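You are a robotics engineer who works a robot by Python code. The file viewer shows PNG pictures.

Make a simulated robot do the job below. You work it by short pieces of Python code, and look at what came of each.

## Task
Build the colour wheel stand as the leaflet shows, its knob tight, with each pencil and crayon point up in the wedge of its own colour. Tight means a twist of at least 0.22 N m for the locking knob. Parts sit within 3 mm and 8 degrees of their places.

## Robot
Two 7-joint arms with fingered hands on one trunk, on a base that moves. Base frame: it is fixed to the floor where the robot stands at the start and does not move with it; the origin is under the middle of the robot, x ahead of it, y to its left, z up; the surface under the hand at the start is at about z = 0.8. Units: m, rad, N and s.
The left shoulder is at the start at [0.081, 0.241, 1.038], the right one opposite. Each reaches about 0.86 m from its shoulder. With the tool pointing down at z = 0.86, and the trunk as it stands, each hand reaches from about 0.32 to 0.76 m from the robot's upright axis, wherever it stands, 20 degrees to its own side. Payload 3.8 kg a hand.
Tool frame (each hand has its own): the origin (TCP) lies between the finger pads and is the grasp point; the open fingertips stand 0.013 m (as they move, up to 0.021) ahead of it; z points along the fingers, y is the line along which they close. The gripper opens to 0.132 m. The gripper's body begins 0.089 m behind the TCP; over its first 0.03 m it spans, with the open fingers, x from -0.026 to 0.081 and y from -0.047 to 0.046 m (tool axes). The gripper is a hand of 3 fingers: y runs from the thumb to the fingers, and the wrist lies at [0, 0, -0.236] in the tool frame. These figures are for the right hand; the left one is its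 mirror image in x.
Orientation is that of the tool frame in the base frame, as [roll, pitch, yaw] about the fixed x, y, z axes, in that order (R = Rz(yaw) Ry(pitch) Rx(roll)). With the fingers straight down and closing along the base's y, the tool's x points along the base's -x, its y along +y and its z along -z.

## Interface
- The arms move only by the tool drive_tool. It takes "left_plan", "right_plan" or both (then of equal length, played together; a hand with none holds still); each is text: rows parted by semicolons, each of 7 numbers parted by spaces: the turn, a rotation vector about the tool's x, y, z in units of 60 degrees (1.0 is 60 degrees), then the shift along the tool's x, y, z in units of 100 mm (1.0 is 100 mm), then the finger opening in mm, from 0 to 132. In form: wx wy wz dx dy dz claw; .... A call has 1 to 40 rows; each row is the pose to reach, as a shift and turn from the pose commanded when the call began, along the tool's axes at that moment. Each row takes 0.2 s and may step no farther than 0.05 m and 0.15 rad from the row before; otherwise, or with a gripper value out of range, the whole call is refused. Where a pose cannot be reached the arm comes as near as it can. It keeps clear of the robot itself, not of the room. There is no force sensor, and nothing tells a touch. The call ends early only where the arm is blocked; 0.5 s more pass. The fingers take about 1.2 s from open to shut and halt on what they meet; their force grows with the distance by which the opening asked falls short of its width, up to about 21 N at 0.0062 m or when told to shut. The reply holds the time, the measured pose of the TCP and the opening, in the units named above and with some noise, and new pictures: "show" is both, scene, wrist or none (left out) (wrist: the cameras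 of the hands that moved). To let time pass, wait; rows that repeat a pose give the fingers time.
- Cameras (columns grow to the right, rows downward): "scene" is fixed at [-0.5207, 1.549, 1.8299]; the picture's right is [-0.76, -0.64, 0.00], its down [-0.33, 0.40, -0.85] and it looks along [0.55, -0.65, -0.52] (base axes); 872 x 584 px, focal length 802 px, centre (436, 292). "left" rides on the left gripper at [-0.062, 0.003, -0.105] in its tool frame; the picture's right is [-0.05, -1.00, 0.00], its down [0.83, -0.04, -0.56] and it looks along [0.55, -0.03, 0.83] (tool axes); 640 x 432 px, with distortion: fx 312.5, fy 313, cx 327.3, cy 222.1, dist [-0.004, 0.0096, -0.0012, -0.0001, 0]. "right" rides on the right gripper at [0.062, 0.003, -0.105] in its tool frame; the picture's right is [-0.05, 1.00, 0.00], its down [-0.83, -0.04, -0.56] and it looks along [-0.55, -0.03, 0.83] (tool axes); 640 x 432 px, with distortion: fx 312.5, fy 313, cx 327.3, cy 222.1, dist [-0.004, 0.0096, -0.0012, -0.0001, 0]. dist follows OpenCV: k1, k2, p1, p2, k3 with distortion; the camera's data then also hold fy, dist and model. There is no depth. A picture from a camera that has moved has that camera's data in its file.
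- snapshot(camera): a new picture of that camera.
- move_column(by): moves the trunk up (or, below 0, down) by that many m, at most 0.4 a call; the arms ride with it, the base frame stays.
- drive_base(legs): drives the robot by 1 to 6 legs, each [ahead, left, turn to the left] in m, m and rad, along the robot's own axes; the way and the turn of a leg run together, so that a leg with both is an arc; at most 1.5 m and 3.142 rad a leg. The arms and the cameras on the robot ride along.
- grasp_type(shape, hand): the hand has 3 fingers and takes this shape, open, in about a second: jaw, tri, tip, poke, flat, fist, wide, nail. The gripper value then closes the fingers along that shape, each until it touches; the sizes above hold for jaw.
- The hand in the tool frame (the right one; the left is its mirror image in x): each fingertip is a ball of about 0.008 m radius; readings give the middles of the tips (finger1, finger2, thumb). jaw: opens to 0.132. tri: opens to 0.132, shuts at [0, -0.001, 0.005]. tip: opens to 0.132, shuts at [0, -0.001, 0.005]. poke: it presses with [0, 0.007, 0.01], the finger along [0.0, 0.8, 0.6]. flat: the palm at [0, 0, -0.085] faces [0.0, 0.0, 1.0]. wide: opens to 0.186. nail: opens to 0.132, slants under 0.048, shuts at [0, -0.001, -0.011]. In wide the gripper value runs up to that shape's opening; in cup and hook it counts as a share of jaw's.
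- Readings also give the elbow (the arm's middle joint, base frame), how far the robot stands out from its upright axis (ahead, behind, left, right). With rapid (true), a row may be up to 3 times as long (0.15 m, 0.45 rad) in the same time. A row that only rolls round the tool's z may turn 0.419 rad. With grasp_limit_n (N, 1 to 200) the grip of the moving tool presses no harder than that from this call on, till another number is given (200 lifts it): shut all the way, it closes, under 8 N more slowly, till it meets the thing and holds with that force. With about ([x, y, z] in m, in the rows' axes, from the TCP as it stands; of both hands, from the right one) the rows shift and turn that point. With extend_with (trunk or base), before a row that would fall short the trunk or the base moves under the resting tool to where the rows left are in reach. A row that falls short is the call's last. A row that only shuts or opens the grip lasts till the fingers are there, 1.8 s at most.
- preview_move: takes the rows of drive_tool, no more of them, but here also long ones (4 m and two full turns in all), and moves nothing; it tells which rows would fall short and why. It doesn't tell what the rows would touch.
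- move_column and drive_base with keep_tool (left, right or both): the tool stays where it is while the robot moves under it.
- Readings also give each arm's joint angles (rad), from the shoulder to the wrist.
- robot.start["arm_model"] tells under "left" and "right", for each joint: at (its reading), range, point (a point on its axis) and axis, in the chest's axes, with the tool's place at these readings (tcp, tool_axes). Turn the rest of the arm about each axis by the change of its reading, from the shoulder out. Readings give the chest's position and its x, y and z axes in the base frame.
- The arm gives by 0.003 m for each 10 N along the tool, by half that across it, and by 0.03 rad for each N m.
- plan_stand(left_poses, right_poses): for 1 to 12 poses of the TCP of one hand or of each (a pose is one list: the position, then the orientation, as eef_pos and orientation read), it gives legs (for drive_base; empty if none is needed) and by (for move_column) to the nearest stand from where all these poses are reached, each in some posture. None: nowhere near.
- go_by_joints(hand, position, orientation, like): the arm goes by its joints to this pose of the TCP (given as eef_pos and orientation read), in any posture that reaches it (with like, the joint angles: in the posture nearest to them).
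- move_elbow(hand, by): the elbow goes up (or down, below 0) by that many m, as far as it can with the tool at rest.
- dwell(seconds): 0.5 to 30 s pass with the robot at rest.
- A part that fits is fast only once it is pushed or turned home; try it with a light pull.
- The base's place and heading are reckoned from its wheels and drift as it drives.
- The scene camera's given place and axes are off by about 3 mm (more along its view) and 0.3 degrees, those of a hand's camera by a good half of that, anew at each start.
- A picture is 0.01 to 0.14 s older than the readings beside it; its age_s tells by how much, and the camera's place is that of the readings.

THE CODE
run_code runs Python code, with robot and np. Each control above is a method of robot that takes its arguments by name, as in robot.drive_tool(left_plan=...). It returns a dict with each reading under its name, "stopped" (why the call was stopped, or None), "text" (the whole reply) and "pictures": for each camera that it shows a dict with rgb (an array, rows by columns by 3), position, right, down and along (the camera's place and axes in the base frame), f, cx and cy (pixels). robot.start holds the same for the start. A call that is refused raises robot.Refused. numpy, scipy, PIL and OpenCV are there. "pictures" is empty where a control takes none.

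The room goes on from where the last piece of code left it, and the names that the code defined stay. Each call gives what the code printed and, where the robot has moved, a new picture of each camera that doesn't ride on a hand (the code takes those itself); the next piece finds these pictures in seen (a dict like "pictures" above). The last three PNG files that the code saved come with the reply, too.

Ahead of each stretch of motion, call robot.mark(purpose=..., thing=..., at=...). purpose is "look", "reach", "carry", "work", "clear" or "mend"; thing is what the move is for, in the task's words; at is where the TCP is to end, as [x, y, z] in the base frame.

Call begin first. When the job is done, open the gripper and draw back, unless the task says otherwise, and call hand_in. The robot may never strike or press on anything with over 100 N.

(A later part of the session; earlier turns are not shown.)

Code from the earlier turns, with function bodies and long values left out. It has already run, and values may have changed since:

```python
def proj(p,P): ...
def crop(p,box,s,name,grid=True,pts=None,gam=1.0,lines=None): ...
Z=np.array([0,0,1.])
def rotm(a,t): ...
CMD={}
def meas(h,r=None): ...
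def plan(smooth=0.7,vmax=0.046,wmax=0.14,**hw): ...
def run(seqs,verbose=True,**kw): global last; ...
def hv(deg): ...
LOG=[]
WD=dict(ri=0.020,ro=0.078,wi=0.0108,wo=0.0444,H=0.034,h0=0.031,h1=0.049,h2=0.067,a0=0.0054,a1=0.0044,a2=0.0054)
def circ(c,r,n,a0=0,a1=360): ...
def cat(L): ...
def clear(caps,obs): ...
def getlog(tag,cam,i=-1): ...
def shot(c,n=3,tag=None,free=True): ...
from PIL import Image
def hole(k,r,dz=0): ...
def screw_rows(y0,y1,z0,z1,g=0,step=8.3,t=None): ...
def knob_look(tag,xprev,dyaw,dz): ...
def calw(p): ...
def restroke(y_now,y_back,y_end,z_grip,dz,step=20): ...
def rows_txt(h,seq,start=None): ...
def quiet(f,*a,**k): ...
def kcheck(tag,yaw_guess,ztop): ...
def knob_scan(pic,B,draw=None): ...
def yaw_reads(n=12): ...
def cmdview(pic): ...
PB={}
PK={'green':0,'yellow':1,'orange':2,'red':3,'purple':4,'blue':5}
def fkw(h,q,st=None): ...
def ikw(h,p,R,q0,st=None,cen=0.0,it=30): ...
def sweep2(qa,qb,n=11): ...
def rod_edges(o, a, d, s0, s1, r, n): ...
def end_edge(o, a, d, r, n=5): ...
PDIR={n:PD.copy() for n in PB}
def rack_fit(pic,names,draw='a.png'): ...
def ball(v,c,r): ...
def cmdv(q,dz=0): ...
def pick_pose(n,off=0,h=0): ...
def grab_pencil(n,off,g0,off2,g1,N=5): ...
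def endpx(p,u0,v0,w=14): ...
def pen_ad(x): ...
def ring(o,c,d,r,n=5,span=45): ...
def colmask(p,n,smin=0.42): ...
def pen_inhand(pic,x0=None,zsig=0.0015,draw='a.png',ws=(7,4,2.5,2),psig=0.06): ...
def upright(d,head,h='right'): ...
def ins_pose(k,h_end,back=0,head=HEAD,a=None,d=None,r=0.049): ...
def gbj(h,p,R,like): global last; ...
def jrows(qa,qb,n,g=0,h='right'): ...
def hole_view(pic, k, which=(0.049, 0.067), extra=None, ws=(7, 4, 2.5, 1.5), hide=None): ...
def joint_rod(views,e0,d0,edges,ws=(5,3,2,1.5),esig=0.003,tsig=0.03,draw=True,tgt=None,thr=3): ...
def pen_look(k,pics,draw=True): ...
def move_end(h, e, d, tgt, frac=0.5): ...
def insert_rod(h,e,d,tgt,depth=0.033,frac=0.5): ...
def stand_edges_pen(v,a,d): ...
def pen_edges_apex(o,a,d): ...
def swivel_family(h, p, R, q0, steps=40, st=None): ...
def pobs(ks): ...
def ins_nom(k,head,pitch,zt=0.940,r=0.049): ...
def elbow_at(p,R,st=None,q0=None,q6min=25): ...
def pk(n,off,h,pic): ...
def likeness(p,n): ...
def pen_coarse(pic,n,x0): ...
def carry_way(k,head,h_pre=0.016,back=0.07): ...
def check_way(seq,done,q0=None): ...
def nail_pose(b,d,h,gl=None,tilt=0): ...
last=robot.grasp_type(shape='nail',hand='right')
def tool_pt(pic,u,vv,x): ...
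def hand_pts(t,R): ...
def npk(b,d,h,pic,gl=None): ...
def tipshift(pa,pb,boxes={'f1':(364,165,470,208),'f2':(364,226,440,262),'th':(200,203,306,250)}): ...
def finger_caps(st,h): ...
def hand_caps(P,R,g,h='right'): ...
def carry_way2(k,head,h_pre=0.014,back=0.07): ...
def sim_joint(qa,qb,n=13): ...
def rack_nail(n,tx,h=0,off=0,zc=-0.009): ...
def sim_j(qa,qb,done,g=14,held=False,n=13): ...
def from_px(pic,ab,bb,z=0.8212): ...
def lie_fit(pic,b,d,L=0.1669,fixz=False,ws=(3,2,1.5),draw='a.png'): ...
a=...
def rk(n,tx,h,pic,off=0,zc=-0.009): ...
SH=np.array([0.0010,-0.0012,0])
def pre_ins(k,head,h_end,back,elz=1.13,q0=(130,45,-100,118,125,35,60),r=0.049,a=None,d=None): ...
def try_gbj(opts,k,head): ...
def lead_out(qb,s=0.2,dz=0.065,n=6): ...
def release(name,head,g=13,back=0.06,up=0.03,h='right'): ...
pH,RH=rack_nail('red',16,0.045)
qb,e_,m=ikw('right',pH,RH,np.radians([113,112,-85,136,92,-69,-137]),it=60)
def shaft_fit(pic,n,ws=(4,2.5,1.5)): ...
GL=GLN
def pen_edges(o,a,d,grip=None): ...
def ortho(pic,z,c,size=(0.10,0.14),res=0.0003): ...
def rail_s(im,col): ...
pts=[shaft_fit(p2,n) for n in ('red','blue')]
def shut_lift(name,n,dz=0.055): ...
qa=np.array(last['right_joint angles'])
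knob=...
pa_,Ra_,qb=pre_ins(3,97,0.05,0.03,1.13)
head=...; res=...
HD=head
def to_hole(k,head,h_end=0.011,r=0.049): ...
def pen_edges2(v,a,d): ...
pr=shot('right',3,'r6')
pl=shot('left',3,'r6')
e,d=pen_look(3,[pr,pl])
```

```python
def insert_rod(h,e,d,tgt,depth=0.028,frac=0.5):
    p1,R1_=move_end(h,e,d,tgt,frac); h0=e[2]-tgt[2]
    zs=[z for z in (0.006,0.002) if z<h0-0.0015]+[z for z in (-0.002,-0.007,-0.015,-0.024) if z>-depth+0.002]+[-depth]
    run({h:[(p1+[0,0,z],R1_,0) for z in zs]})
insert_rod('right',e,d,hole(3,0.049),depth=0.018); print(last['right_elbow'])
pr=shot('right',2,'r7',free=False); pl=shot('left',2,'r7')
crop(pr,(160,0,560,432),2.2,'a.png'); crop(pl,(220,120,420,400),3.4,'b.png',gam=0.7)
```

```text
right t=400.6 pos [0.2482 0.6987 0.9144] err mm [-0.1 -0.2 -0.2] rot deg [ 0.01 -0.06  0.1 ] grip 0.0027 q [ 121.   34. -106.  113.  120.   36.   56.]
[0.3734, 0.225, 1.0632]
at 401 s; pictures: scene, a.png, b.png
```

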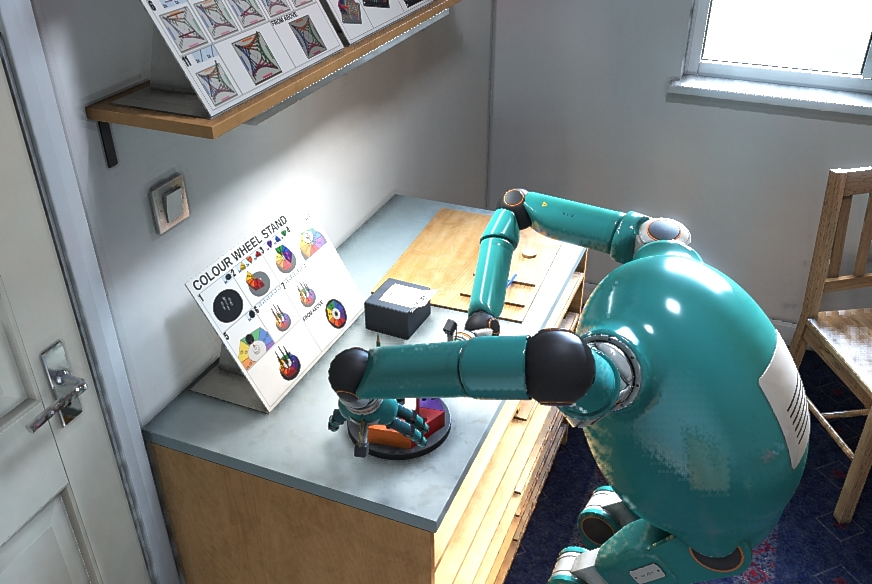

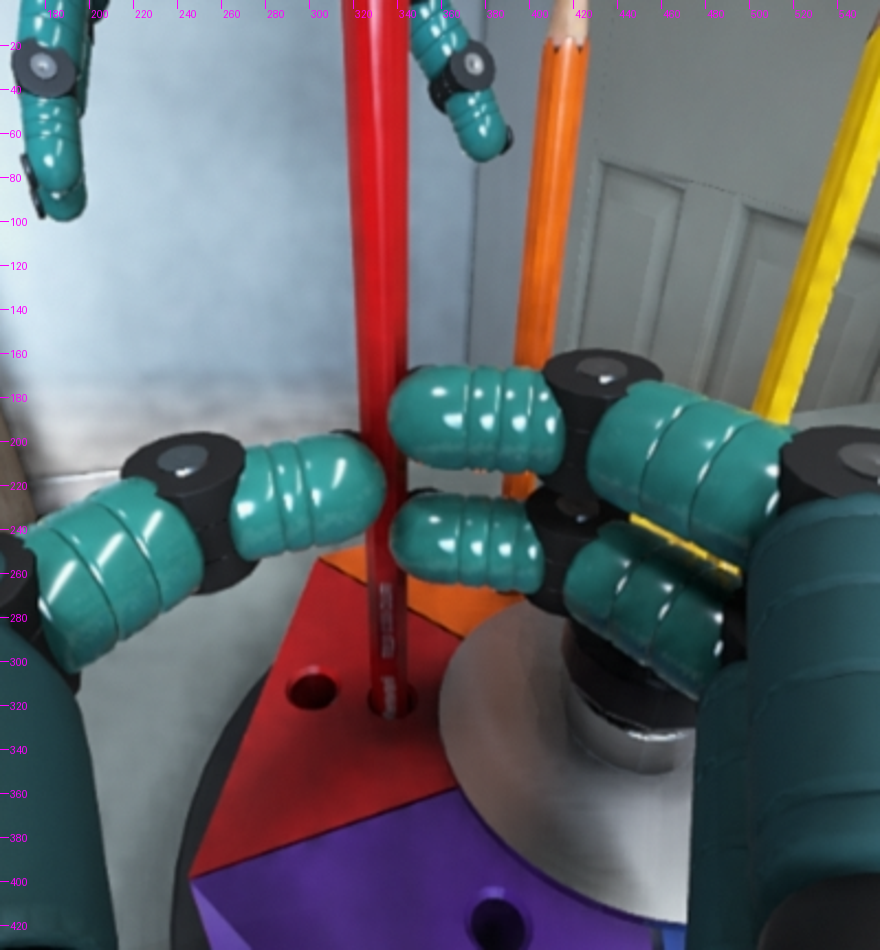

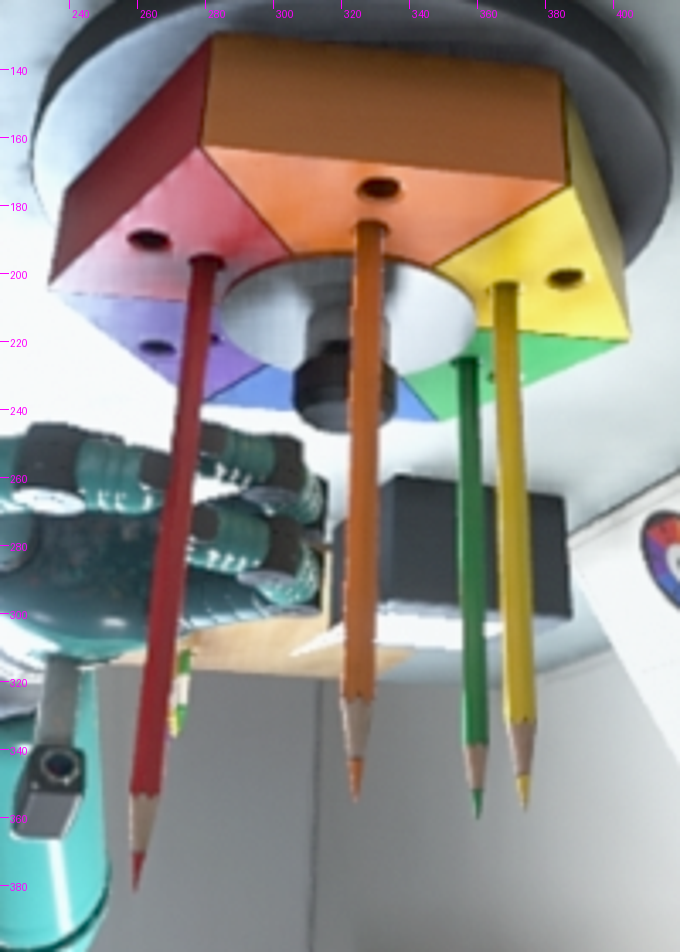

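```python
release('red pencil',HD,14,0.06,0.035)
pl=shot('left',2,'r8'); crop(pl,(220,120,420,400),3.4,'b.png',gam=0.7)
g1=getlog('g1') if True else None
g1=[p for p in LOG if p['tag']=='g1' and p['cam']=='right'][-1]
a,d=from_px(g1,(202.5,293),(96.5,29),0.8207); PB['purple'],PDIR['purple']=a,d; GLN=GL=0.108
pts=shaft_fit(g1,'purple'); crop(g1,(40,0,300,400),2.4,'a.png',pts=pts); print(PB['purple'],PDIR['purple'])
qa=np.array(last['right_joint angles']); pH,RH=rack_nail('purple',0,0.045); qb,e_,m=ikw('right',pH,RH,np.radians([117,95,-85,112,104,-80,-145]),it=60); print(np.degrees(qb).round(0),m)
sim_j(qa,qb,[0,1,2,3],n=11)
```

```text
right t=402.9 pos [0.2548 0.6383 0.9509] err mm [-0.8 -1.1  1.3] rot deg [-0.06 -0.09 -0.02] grip 0.0138 q [ 123.   46. -106.  124.  118.   34.   58.]
Traceback (most recent call last):
  File "code239", line 4, in <module>
    g1=getlog('g1') if True else None
       ~~~~~~^^^^^^
TypeError: getlog() missing 1 required positional argument: 'cam'
at 403 s; pictures: scene, b.png
```

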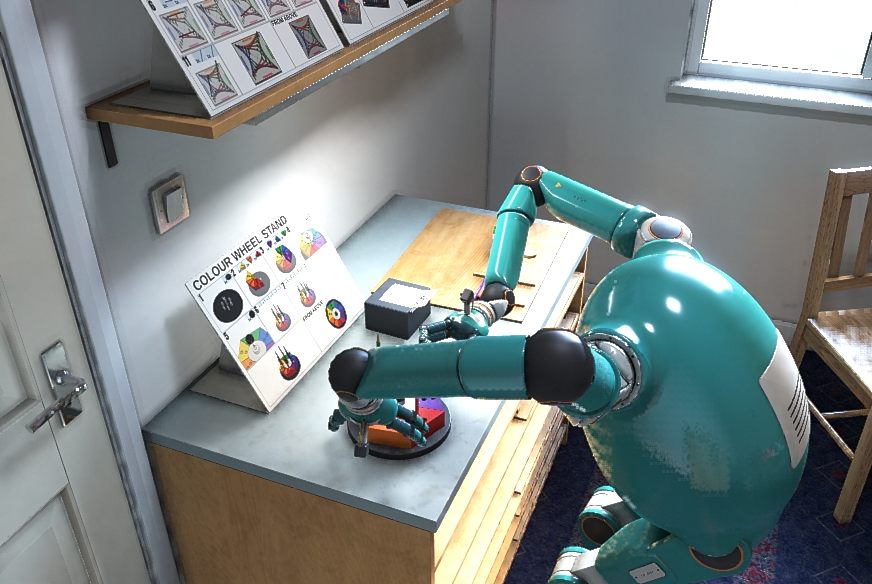

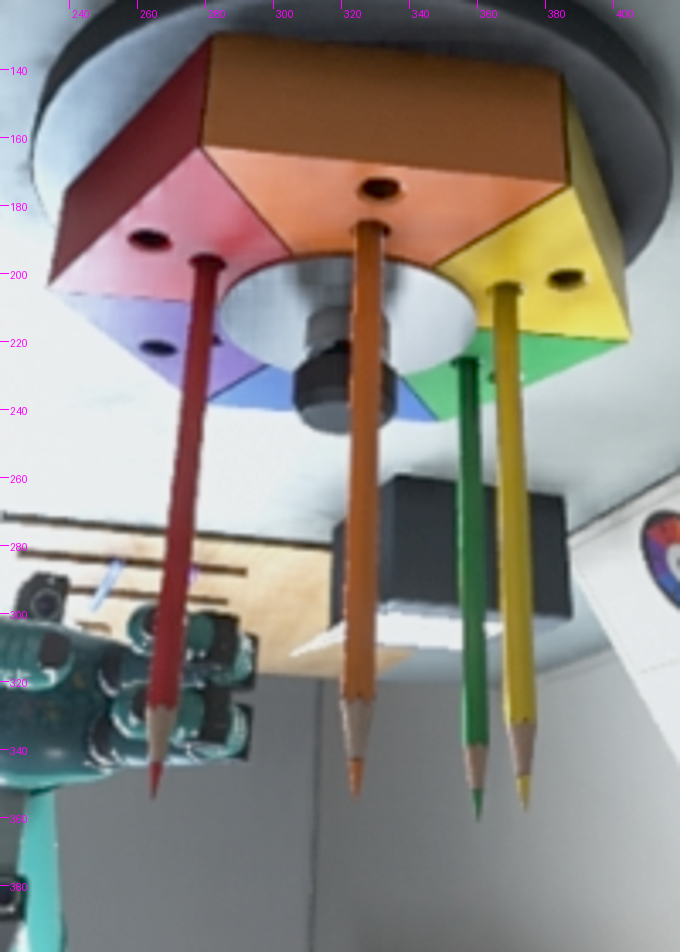

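```python
g1=getlog('g1','right')
a,d=from_px(g1,(202.5,293),(96.5,29),0.8207); PB['purple'],PDIR['purple']=a,d; GLN=GL=0.108
pts=shaft_fit(g1,'purple'); print(PB['purple'],PDIR['purple'])
qa=np.array(last['right_joint angles']); pH,RH=rack_nail('purple',0,0.045); qb,e_,m=ikw('right',pH,RH,np.radians([117,95,-85,112,104,-80,-145]),it=60); print(np.degrees(qb).round(0),m)
sim_j(qa,qb,[0,1,2,3],n=11)
```

```text
purple [0.29 0.  ] yaw -0.27 u at grip 0.5160 42 0.13
[0.4469 0.2788 0.8207] [ 0.3481 -0.9375  0.    ]
[ 116.   86.  -85.  103.  101.  -83. -147.] 0.4450441198964996
0.00 [0.257 0.638 0.952] off 0.00 low 0.915 box 9.000 stand 0.929 pens 58 el [0.37 0.16 1.1 ]
0.10 [0.28  0.626 0.932] off 0.02 low 0.904 box 9.000 stand 0.915 pens 65 el [0.37 0.14 1.1 ]
0.20 [0.307 0.607 0.911] off 0.04 low 0.874 box 9.000 stand 0.909 pens 76 el [0.37 0.11 1.1 ]
0.30 [0.338 0.581 0.891] off 0.06 low 0.852 box 9.000 stand 9.000 pens 96 el [0.36 0.09 1.1 ]
0.40 [0.37  0.545 0.872] off 0.08 low 0.841 box 9.000 stand 9.000 pens 128 el [0.36 0.07 1.11]
0.50 [0.402 0.501 0.856] off 0.09 low 0.833 box 9.000 stand 9.000 pens 170 el [0.35 0.05 1.11]
0.60 [0.432 0.448 0.844] off 0.10 low 0.833 box 9.000 stand 9.000 pens 222 el [0.34 0.03 1.11]
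0.70 [0.457 0.387 0.837] off 0.09 low 0.837 box 0.837 stand 9.000 pens 284 el [0.33 0.01 1.11]
0.80 [0.476 0.32  0.837] off 0.07 low 0.836 box 9.000 stand 9.000 pens 354 el [ 0.32 -0.01  1.12]
0.90 [0.485 0.25  0.843] off 0.04 low 0.844 box 9.000 stand 9.000 pens 429 el [ 0.3  -0.03  1.12]
1.00 [0.485 0.178 0.857] off 0.00 low 0.861 box 9.000 stand 9.000 pens 488 el [ 0.29 -0.04  1.12]
at 403 s; pictures: none, as the robot has not moved
```

```python
pV=pH+[-0.045,0.03,0.06]; qv,e_,m=ikw('right',pV,RH,qb,it=60); print(np.degrees(qv).round(0),m); sim_j(qa,qv,[0,1,2,3],n=11)
```

```text
[ 130.   88.  -91.  111.  108.  -87. -138.] 0.4867149367765753
0.00 [0.257 0.638 0.952] off 0.00 low 0.915 box 9.000 stand 0.929 pens 58 el [0.37 0.16 1.1 ]
0.10 [0.274 0.625 0.935] off 0.02 low 0.908 box 9.000 stand 0.921 pens 67 el [0.37 0.14 1.11]
0.20 [0.296 0.605 0.919] off 0.04 low 0.883 box 9.000 stand 0.916 pens 78 el [0.37 0.11 1.12]
0.30 [0.32  0.578 0.903] off 0.06 low 0.867 box 9.000 stand 9.000 pens 97 el [0.36 0.09 1.12]
0.40 [0.346 0.543 0.891] off 0.07 low 0.861 box 9.000 stand 9.000 pens 125 el [0.35 0.07 1.13]
0.50 [0.372 0.501 0.882] off 0.08 low 0.860 box 9.000 stand 9.000 pens 162 el [0.34 0.05 1.14]
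0.60 [0.397 0.452 0.878] off 0.08 low 0.867 box 9.000 stand 9.000 pens 209 el [0.33 0.03 1.14]
0.70 [0.417 0.396 0.879] off 0.07 low 0.878 box 9.000 stand 9.000 pens 266 el [0.32 0.01 1.15]
0.80 [0.433 0.336 0.886] off 0.06 low 0.886 box 9.000 stand 9.000 pens 330 el [ 0.31 -0.01  1.15]
0.90 [0.44  0.272 0.899] off 0.03 low 0.900 box 9.000 stand 9.000 pens 399 el [ 0.29 -0.03  1.16]
1.00 [0.44  0.208 0.917] off 0.00 low 0.921 box 9.000 stand 9.000 pens 454 el [ 0.28 -0.04  1.16]
at 403 s; pictures: none, as the robot has not moved
```

```python
robot.mark(purpose='reach',thing='purple pencil',at=[float(x) for x in rack_nail('purple',0)[0]])
gbj('right',pV,RH,qv)
pH,RH=rack_nail('purple',0,0.03); run(plan(right=[(pH,RH,14)],smooth=0.5))
p1=shot('right',4,'u1'); pts=shaft_fit(p1,'purple'); shaft_fit(p1,'blue'); crop(p1,(160,0,520,400),2.4,'a.png',pts=pts)
```

```text
right t=407.4 pos [0.4384 0.2082 0.9178] err mm [-1.3  0.5  1.1] rot deg [0.12 0.01 0.07] grip 0.0138 q [ 127.   88.  -86.  111.  107.  -89. -138.]
right t=408.7 pos [0.4864 0.1783 0.842 ] err mm [1.7 0.6 0.3] rot deg [0.23 0.05 0.07] grip 0.0138 q [ 117.   86.  -89.  103.  101.  -81. -147.]
purple [-0.49  0.6 ] yaw -0.06 u at grip 0.5155 83 0.28
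blue [-1.17 -1.37] yaw 0.13 u at grip 0.4560 32 0.58
at 409 s; pictures: scene, a.png
```

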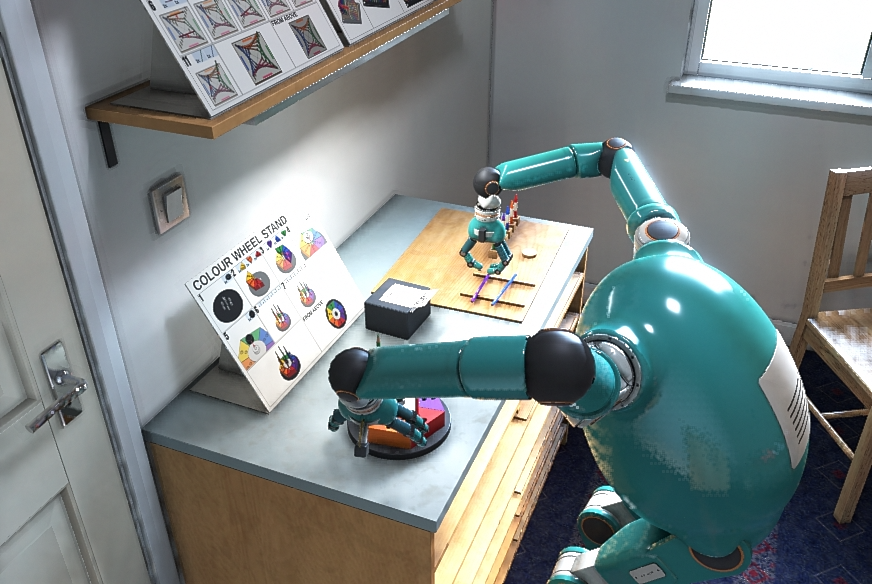

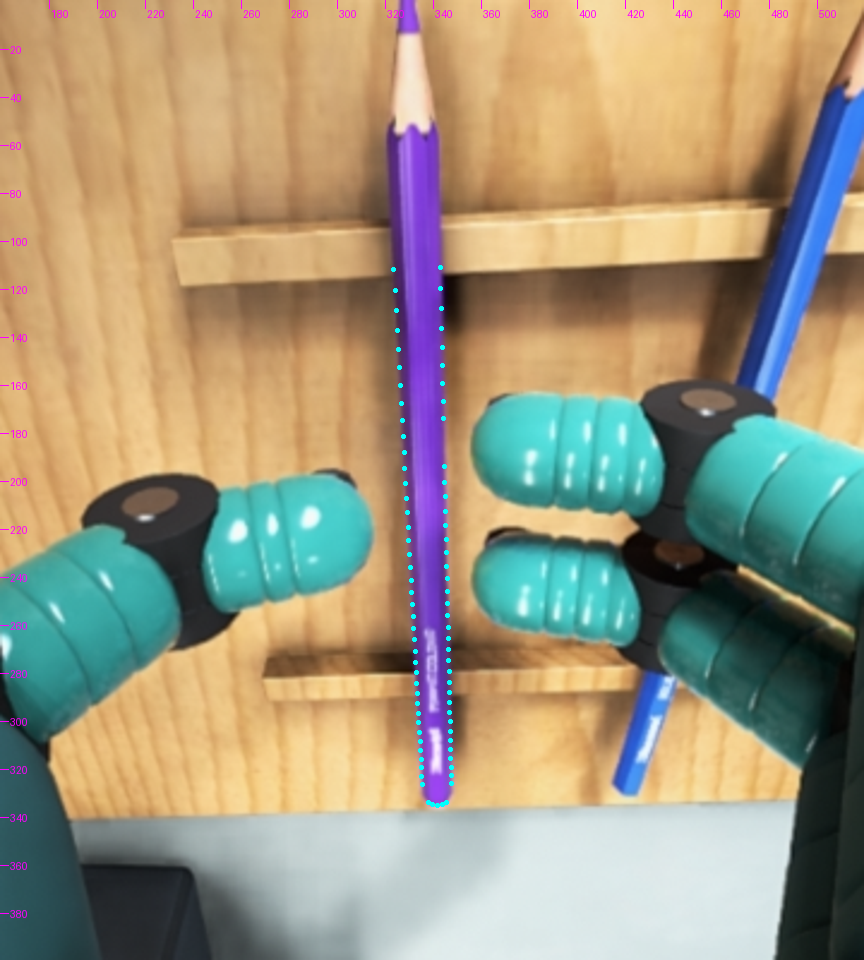

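```python
def take(n,tx,pic,g,off=0.0003):
    name=n+' pencil'
    run({'right':[(*rk(n,tx,h,pic,off,-0.0092),g) for h in (0.016,0.006,0.002,0)]},grasp_limit_n=5,verbose=False)
    p0,R0_,_=CMD['right']
    robot.mark(purpose='carry',thing=name,at=[float(x) for x in hole(PK[n],0.049,GLN-0.028)])
    pE=np.array([0.415,0.27,0.935]); RE=rotm(Z,np.radians(-25))@R0_
    seq=plan(right=[(p0+Z*0.012,R0_,0,0.01),(p0+Z*0.05,R0_,0,0.03),(pE,RE,0,0.04)],smooth=0.5)
    CMD_=CMD['right']; rows=[(p0,R0_,0),(p0,R0_,0)]+[(p,R,0) for p,R,g_ in seq['right']]
    run({'right':rows},grasp_limit_n=5); print(np.array(last['right_fingertips']))
    p=shot('right',3,n); x0=pen_coarse(p,n,[0,-0.0075,0,0,GLN+0.0005])
    return pen_inhand(p,x0=x0,ws=(4,2.5,1.5),zsig=0.0007)
ia,idr,ix=take('purple',0,p1,14)
qa=np.array(last['right_joint angles'])
pa_,Ra_,qb=pre_ins(4,97,0.05,0.03,1.13); sim_j(qa,qb,[0,1,2,3],g=4,held=True,n=11)
p,R=ins_pose(4,-0.028,0,97); print(np.degrees(qb).round(0),clear(hand_caps(p,R,14),pobs([0,1,2,3])+knob))
```

```text
right t=413.1 pos [0.4141 0.2698 0.9367] err mm [-0.9 -0.2  1.7] rot deg [-0.34  0.06 -0.02] grip 0.0004 q [ 130.   80.  -84.  113.  109.  -90. -102.]
[[ 0.0122  0.007  -0.0108]
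 [-0.0118  0.0061 -0.0104]
 [ 0.0004 -0.0105 -0.0119]]
coarse [ 1.2788 -0.0005 -0.2     0.5   ]
pencil in hand: y -0.64 z -8.40 yaw -0.11 pitch 0.89 len 107.7 end [-107.7   -0.4   -6.7] 82 0.17
0.00 [0.416 0.27  0.937] off 0.00 low 0.939 box 9.000 stand 9.000 pens 312 el [ 0.3  -0.01  1.16]
0.10 [0.408 0.325 0.923] off 0.03 low 0.919 box 9.000 stand 9.000 pens 271 el [0.31 0.01 1.16]
0.20 [0.395 0.378 0.915] off 0.05 low 0.904 box 9.000 stand 9.000 pens 240 el [0.32 0.02 1.16]
0.30 [0.378 0.428 0.913] off 0.06 low 0.900 box 9.000 stand 9.000 pens 217 el [0.33 0.03 1.15]
0.40 [0.359 0.474 0.917] off 0.06 low 0.904 box 9.000 stand 9.000 pens 185 el [0.34 0.04 1.15]
0.50 [0.339 0.515 0.926] off 0.06 low 0.906 box 9.000 stand 9.000 pens 150 el [0.34 0.06 1.15]
0.60 [0.32  0.55  0.939] off 0.06 low 0.914 box 9.000 stand 9.000 pens 121 el [0.35 0.07 1.14]
0.70 [0.304 0.579 0.955] off 0.05 low 0.900 box 9.000 stand 9.000 pens 100 el [0.35 0.08 1.14]
0.80 [0.29  0.601 0.974] off 0.03 low 0.890 box 9.000 stand 0.984 pens 84 el [0.36 0.1  1.13]
0.90 [0.28  0.618 0.993] off 0.02 low 0.889 box 9.000 stand 0.889 pens 71 el [0.36 0.11 1.13]
1.00 [0.274 0.629 1.012] off 0.00 low 0.900 box 9.000 stand 0.900 pens 56 el [0.37 0.12 1.12]
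[126.  53. -98. 125. 123.  24.  60.] (np.float64(0.035775513184838584), 6, 3)
at 413 s; pictures: scene, a.png
```

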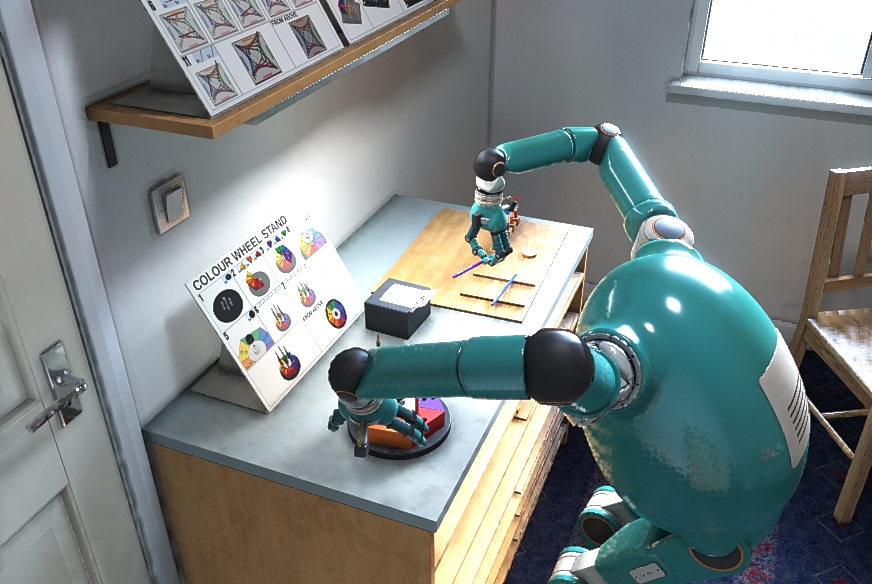

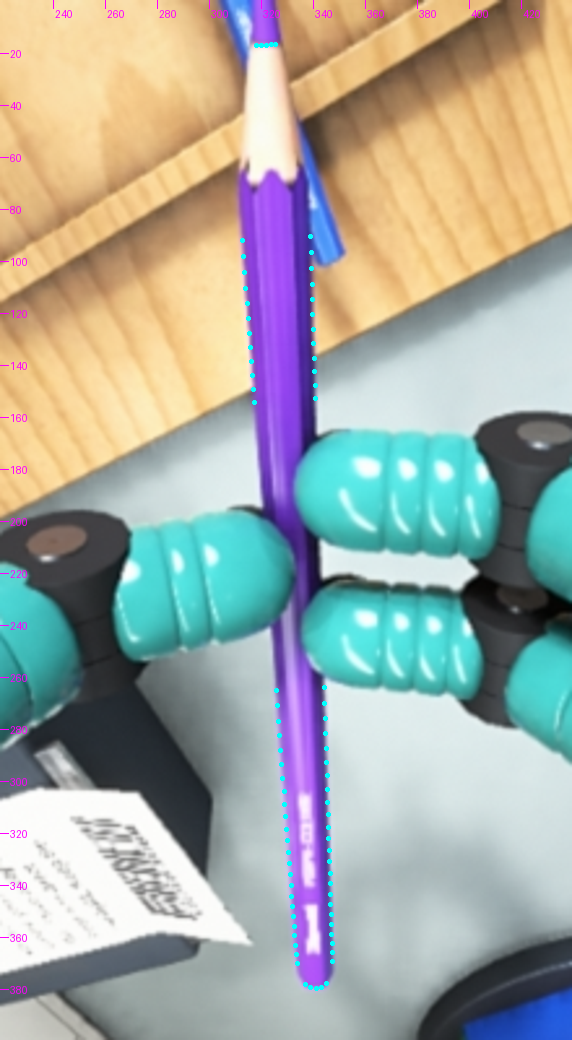

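```python
res=None
for head in (97,92,88):
    res=try_gbj([(0.04,0.02,1.13),(0.05,0.03,1.13),(0.06,0.06,1.14)],4,head)
    if res: break
HD=head
if res:
    p6=shot('right',3,'u5'); print(np.array(last['right_fingertips']),last['right_elbow'])
    x0=ix.copy(); x0[1]=-0.007
    ia,idr,ix=pen_inhand(p6,x0=x0,ws=(4,2.5,1.5),zsig=0.0008)
```

```text
right t=418.7 pos [0.2728 0.6391 1.0017] err mm [-0.2  0.5  0.1] rot deg [-0.29 -0.12 -0.14] grip 0.0002 q [ 128.   51. -101.  124.  122.   26.   62.]
ok 0.04 0.02 1.13
[[ 0.0122  0.007  -0.0108]
 [-0.0115  0.0075 -0.0103]
 [-0.0001 -0.0094 -0.0114]] [0.3644, 0.1415, 1.1294]
pencil in hand: y -0.56 z -8.22 yaw -0.94 pitch 2.83 len 108.2 end [-108.     1.2   -2.9] 82 0.29
at 419 s; pictures: scene, a.png
```

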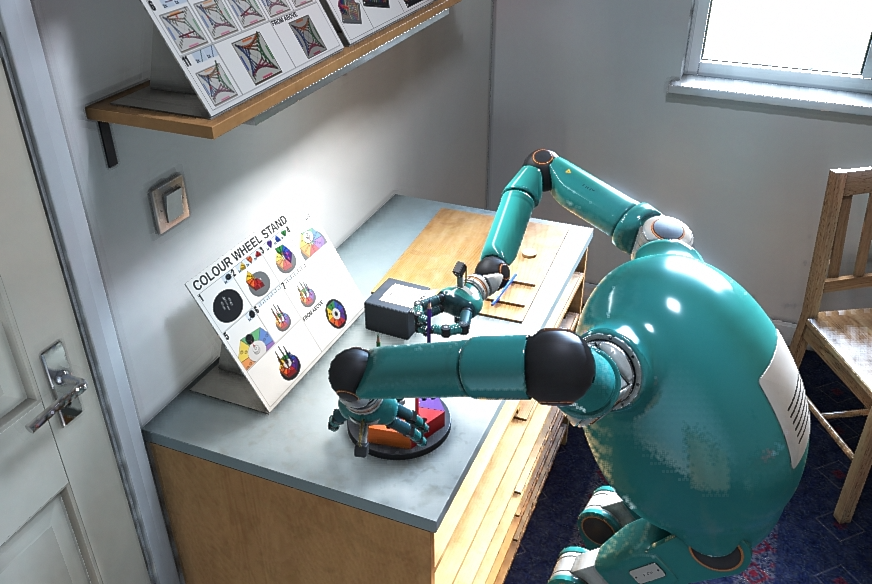

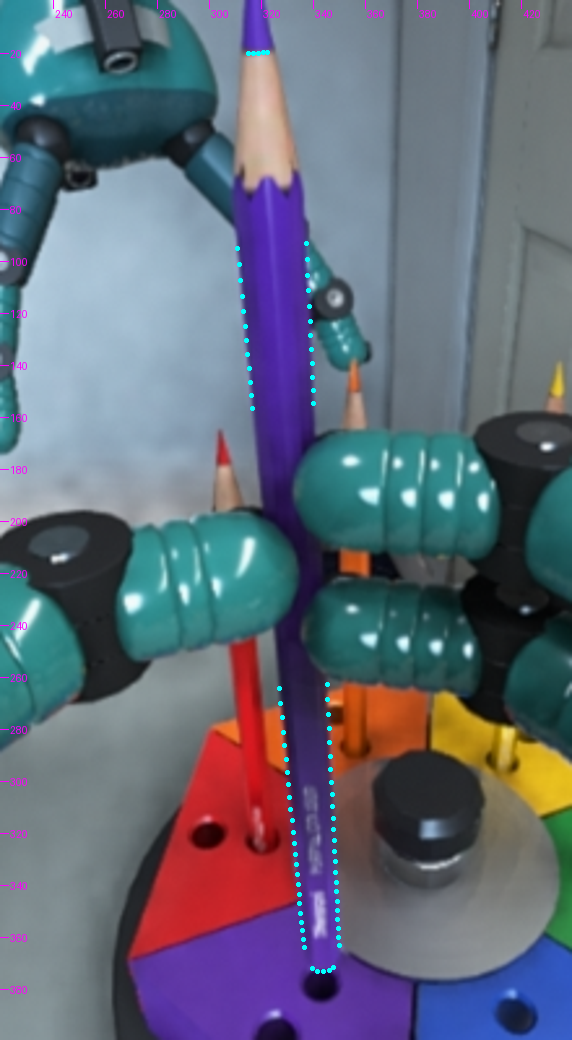

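```python
ia,idr,ix=pen_inhand(p6,x0=[-0.0005,-0.006,-0.016,0.028,0.1083],ws=(2.5,1.5),zsig=0.00005)
to_hole(4,HD)
pr=shot('right',3,'u6'); pl=shot('left',3,'u6')
crop(pl,(220,160,340,400),4,'b.png',gam=0.7)
a_,d_,x_=pen_inhand(pr,x0=ix,ws=(2.5,1.5),zsig=0.00005)
P,R=meas('right',pr['st']); e0,d0=P+R@a_,R@d_
vr=hole_view(pr,4,hide=[(e0,e0+d0*0.17,0.004)]); print('right only',((e0-vr['shift']-hole(4,0.049))*1e3).round(2),np.degrees(d0[:2]).round(2),vr['shift'],vr['hfit'])
```

```text
pencil in hand: y -0.64 z -6.01 yaw -0.99 pitch 1.71 len 108.3 end [-108.2    1.2   -2.8] 81 0.39
right t=419.6 pos [0.2718 0.6572 0.9725] err mm [ 1.   1.2 -0.6] rot deg [ 0.19 -0.24 -0.15] grip 0.0002 q [ 125.   46. -102.  120.  121.   28.   61.]
[0.3738, 0.164, 1.1068]
pencil in hand: y -0.61 z -6.02 yaw -0.95 pitch 1.80 len 108.3 end [-108.2    1.2   -2.6] 82 0.46
right only [ 0.69  1.   12.59] [-0.09 -0.16] [ 0.0007 -0.0014 -0.002 ] (10, 0.7)
at 420 s; pictures: scene, b.png, a.png
```

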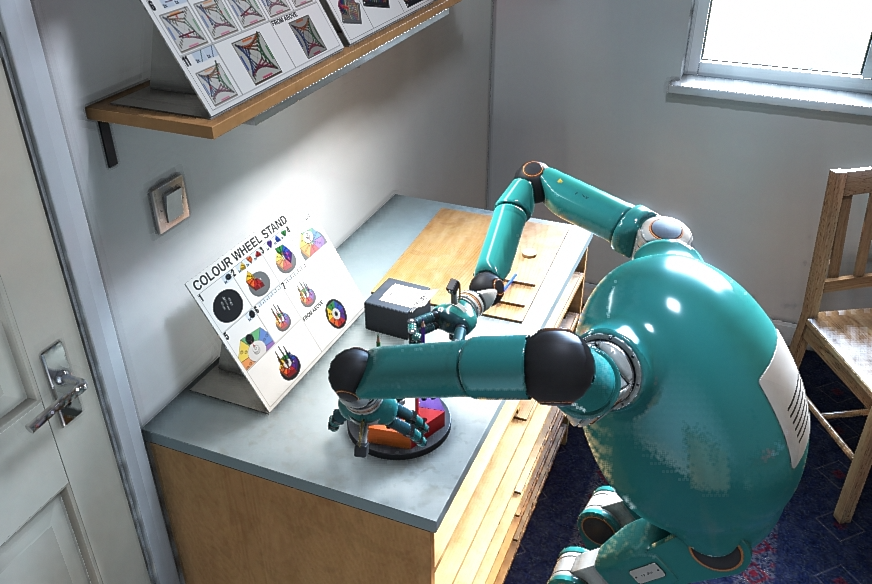

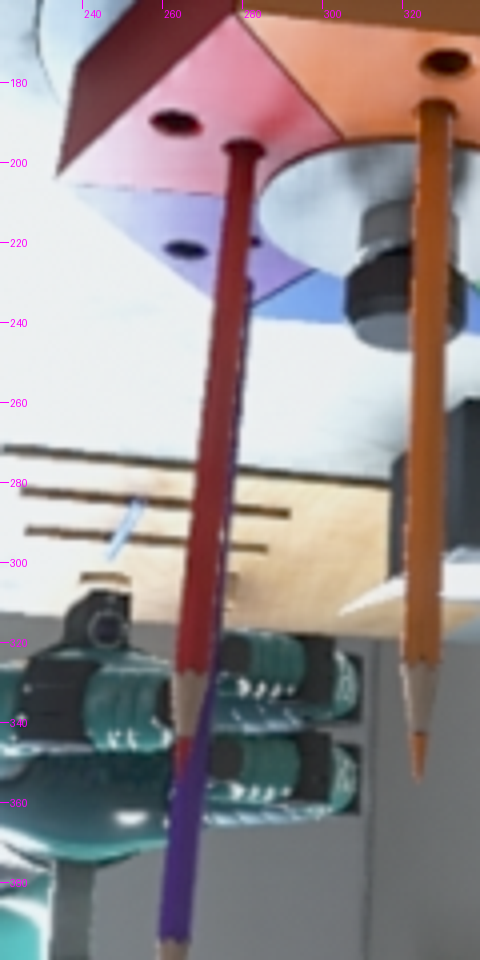

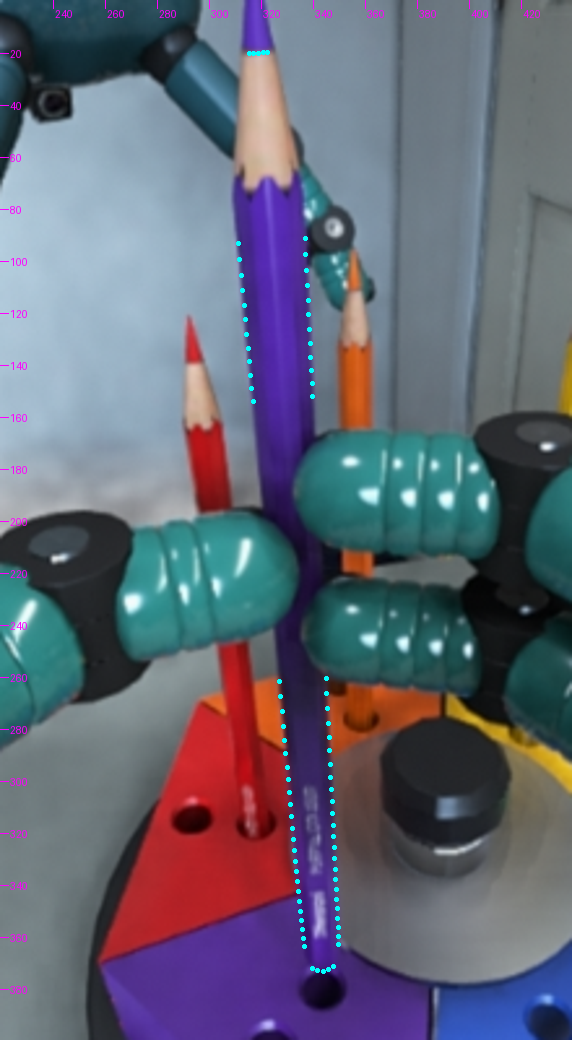

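```python
e=e0-vr['shift']+[0,0.0002,-0.0004]; d=d0
vl=hole_view(pl,3)
ims=[]
for v_ in (vr,vl):
    X=np.vstack([pen_edges2(v_,e,d)[0],circ(hole(4,0.049,-0.0008),WD['a1'],16)[0],circ(hole(4,0.067,-0.0008),WD['a2'],16)[0]]); c=proj(v_,e)[0].round().astype(int)
    crop(v_,(c[0]-35,c[1]-35,c[0]+35,c[1]+45),8,'t.png',pts=proj(v_,X),gam=0.7); ims.append(np.array(Image.open('t.png')))
Image.fromarray(np.hstack(ims)).save('a.png')
```

```text
at 420 s; pictures: t.png, a.png
```

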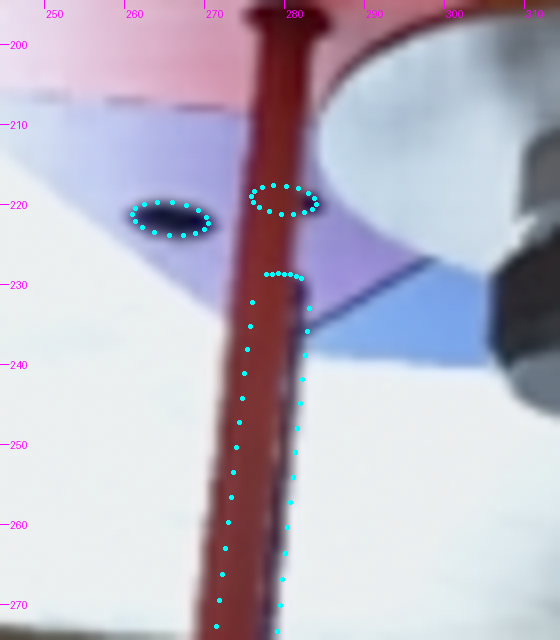

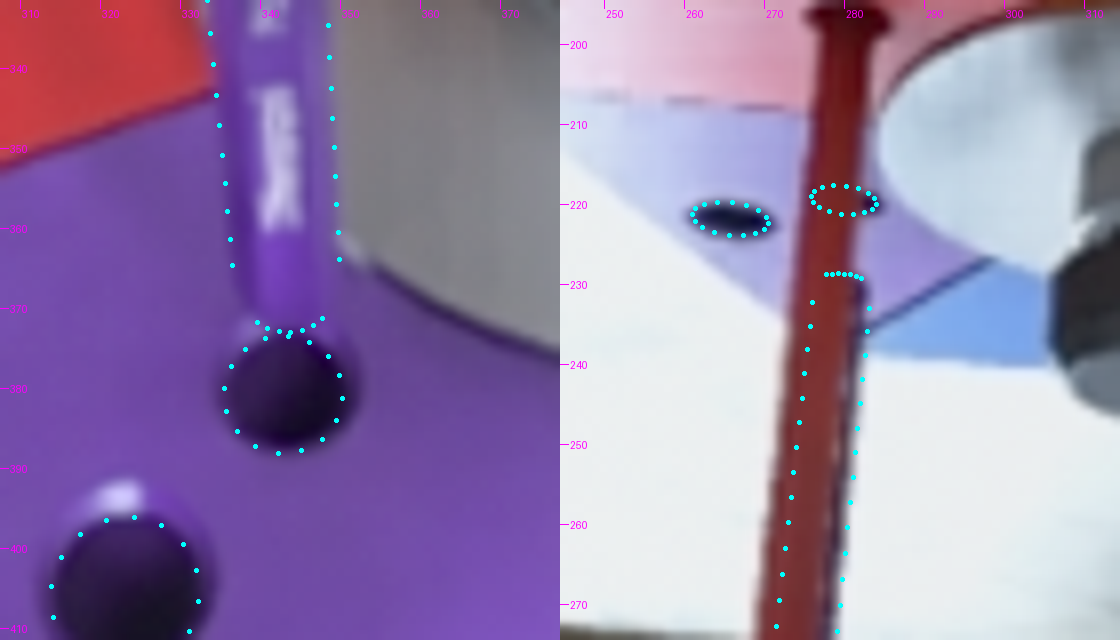

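```python
insert_rod('right',e-[0.0004,0.0001,0],d,hole(4,0.049),depth=0.028); print(last['right_elbow'])
pr=shot('right',2,'u7',free=False); pl=shot('left',2,'u7')
crop(pr,(160,0,560,432),2.2,'a.png'); crop(pl,(220,120,420,400),3.4,'b.png',gam=0.7)
```

```text
right t=421.5 pos [0.2703 0.6548 0.935 ] err mm [-0.3 -0.3  2.1] rot deg [-0.02  0.06  0.02] grip 0.0002 q [ 120.   44. -103.  118.  116.   29.   61.]
[0.3761, 0.1623, 1.0791]
at 421 s; pictures: scene, a.png, b.png
```

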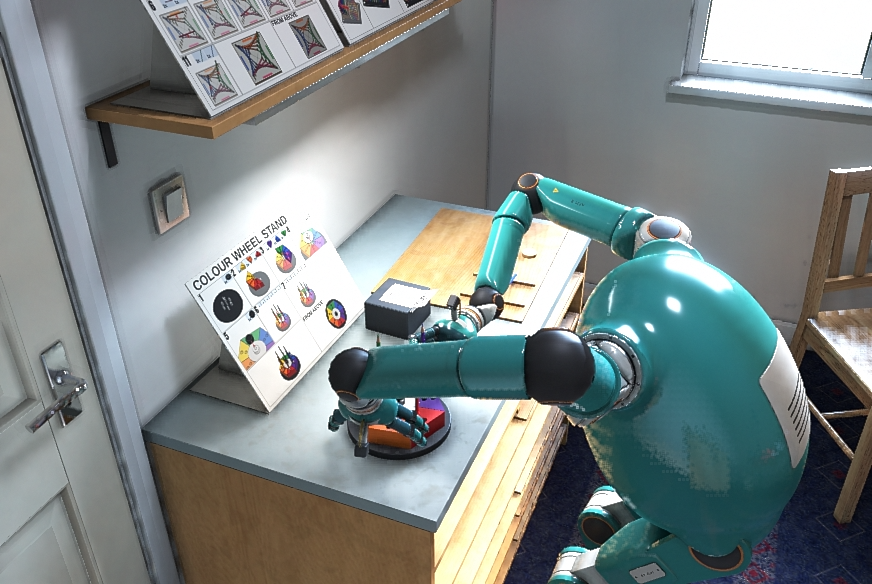

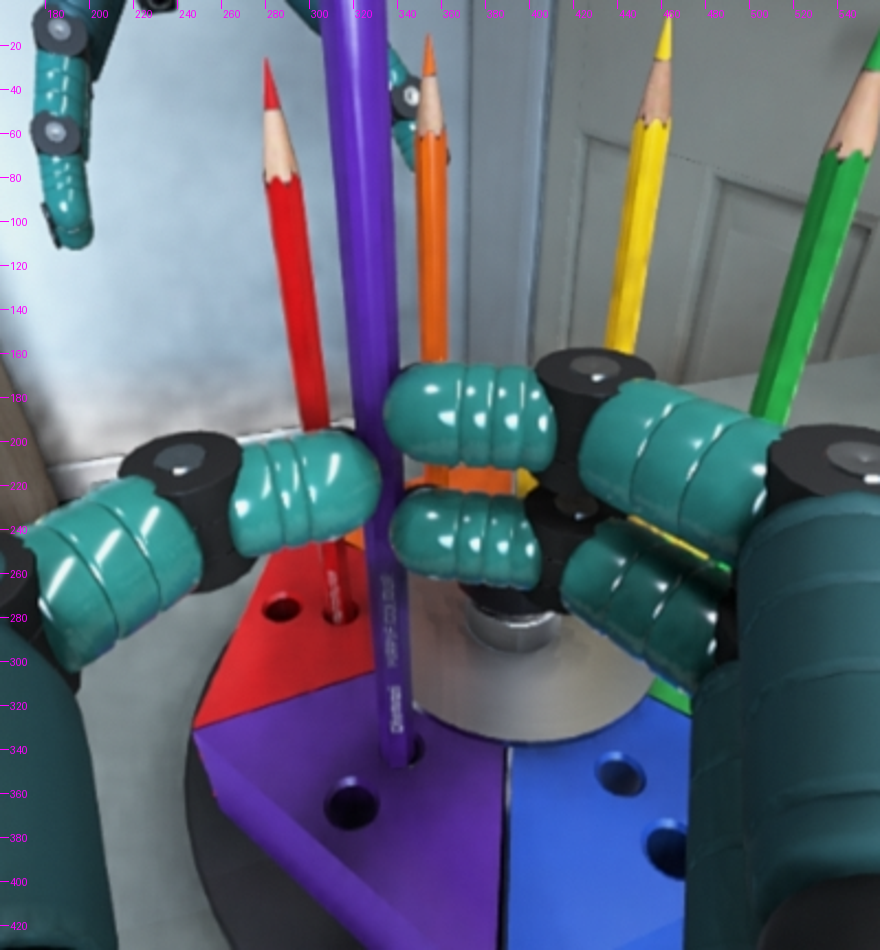

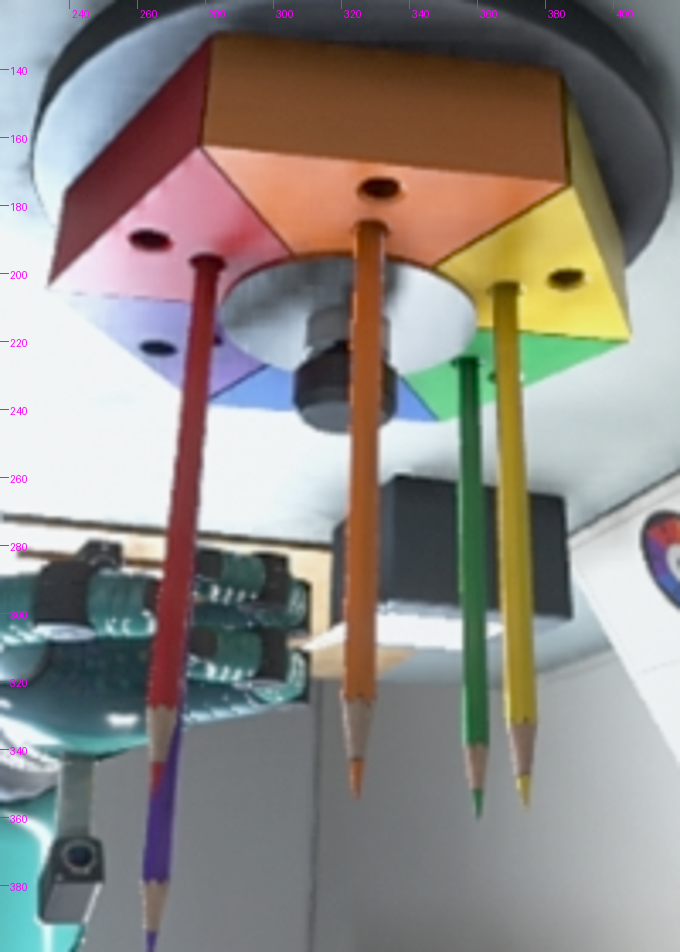

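```python
p0,R0_,_=CMD['right']; robot.mark(purpose='mend',thing='purple pencil',at=[float(x) for x in p0-Z*0.028])
run({'right':[(p0+Z*0.005,R0_,0)]})
pr=shot('right',3,'u8'); pl=shot('left',3,'u8'); GL=0.081
a_,d_,x_=pen_inhand(pr,x0=[-0.0006,-0.006,-0.016,0.028,0.081],ws=(5,2.5,1.5),zsig=0.00005,psig=0.003)
crop(pr,(300,300,390,390),10,'b.png',gam=0.7)
```

```text
right t=422.1 pos [0.2715 0.6549 0.9386] err mm [ 0.9 -0.2  0.7] rot deg [-0.09  0.03 -0.09] grip 0.0002 q [ 120.   44. -103.  119.  117.   29.   61.]
pencil in hand: y -0.49 z -6.01 yaw -0.12 pitch 1.59 len 84.5 end [-84.4  -0.3  -3.7] 76 0.32
at 422 s; pictures: scene, a.png, b.png
```

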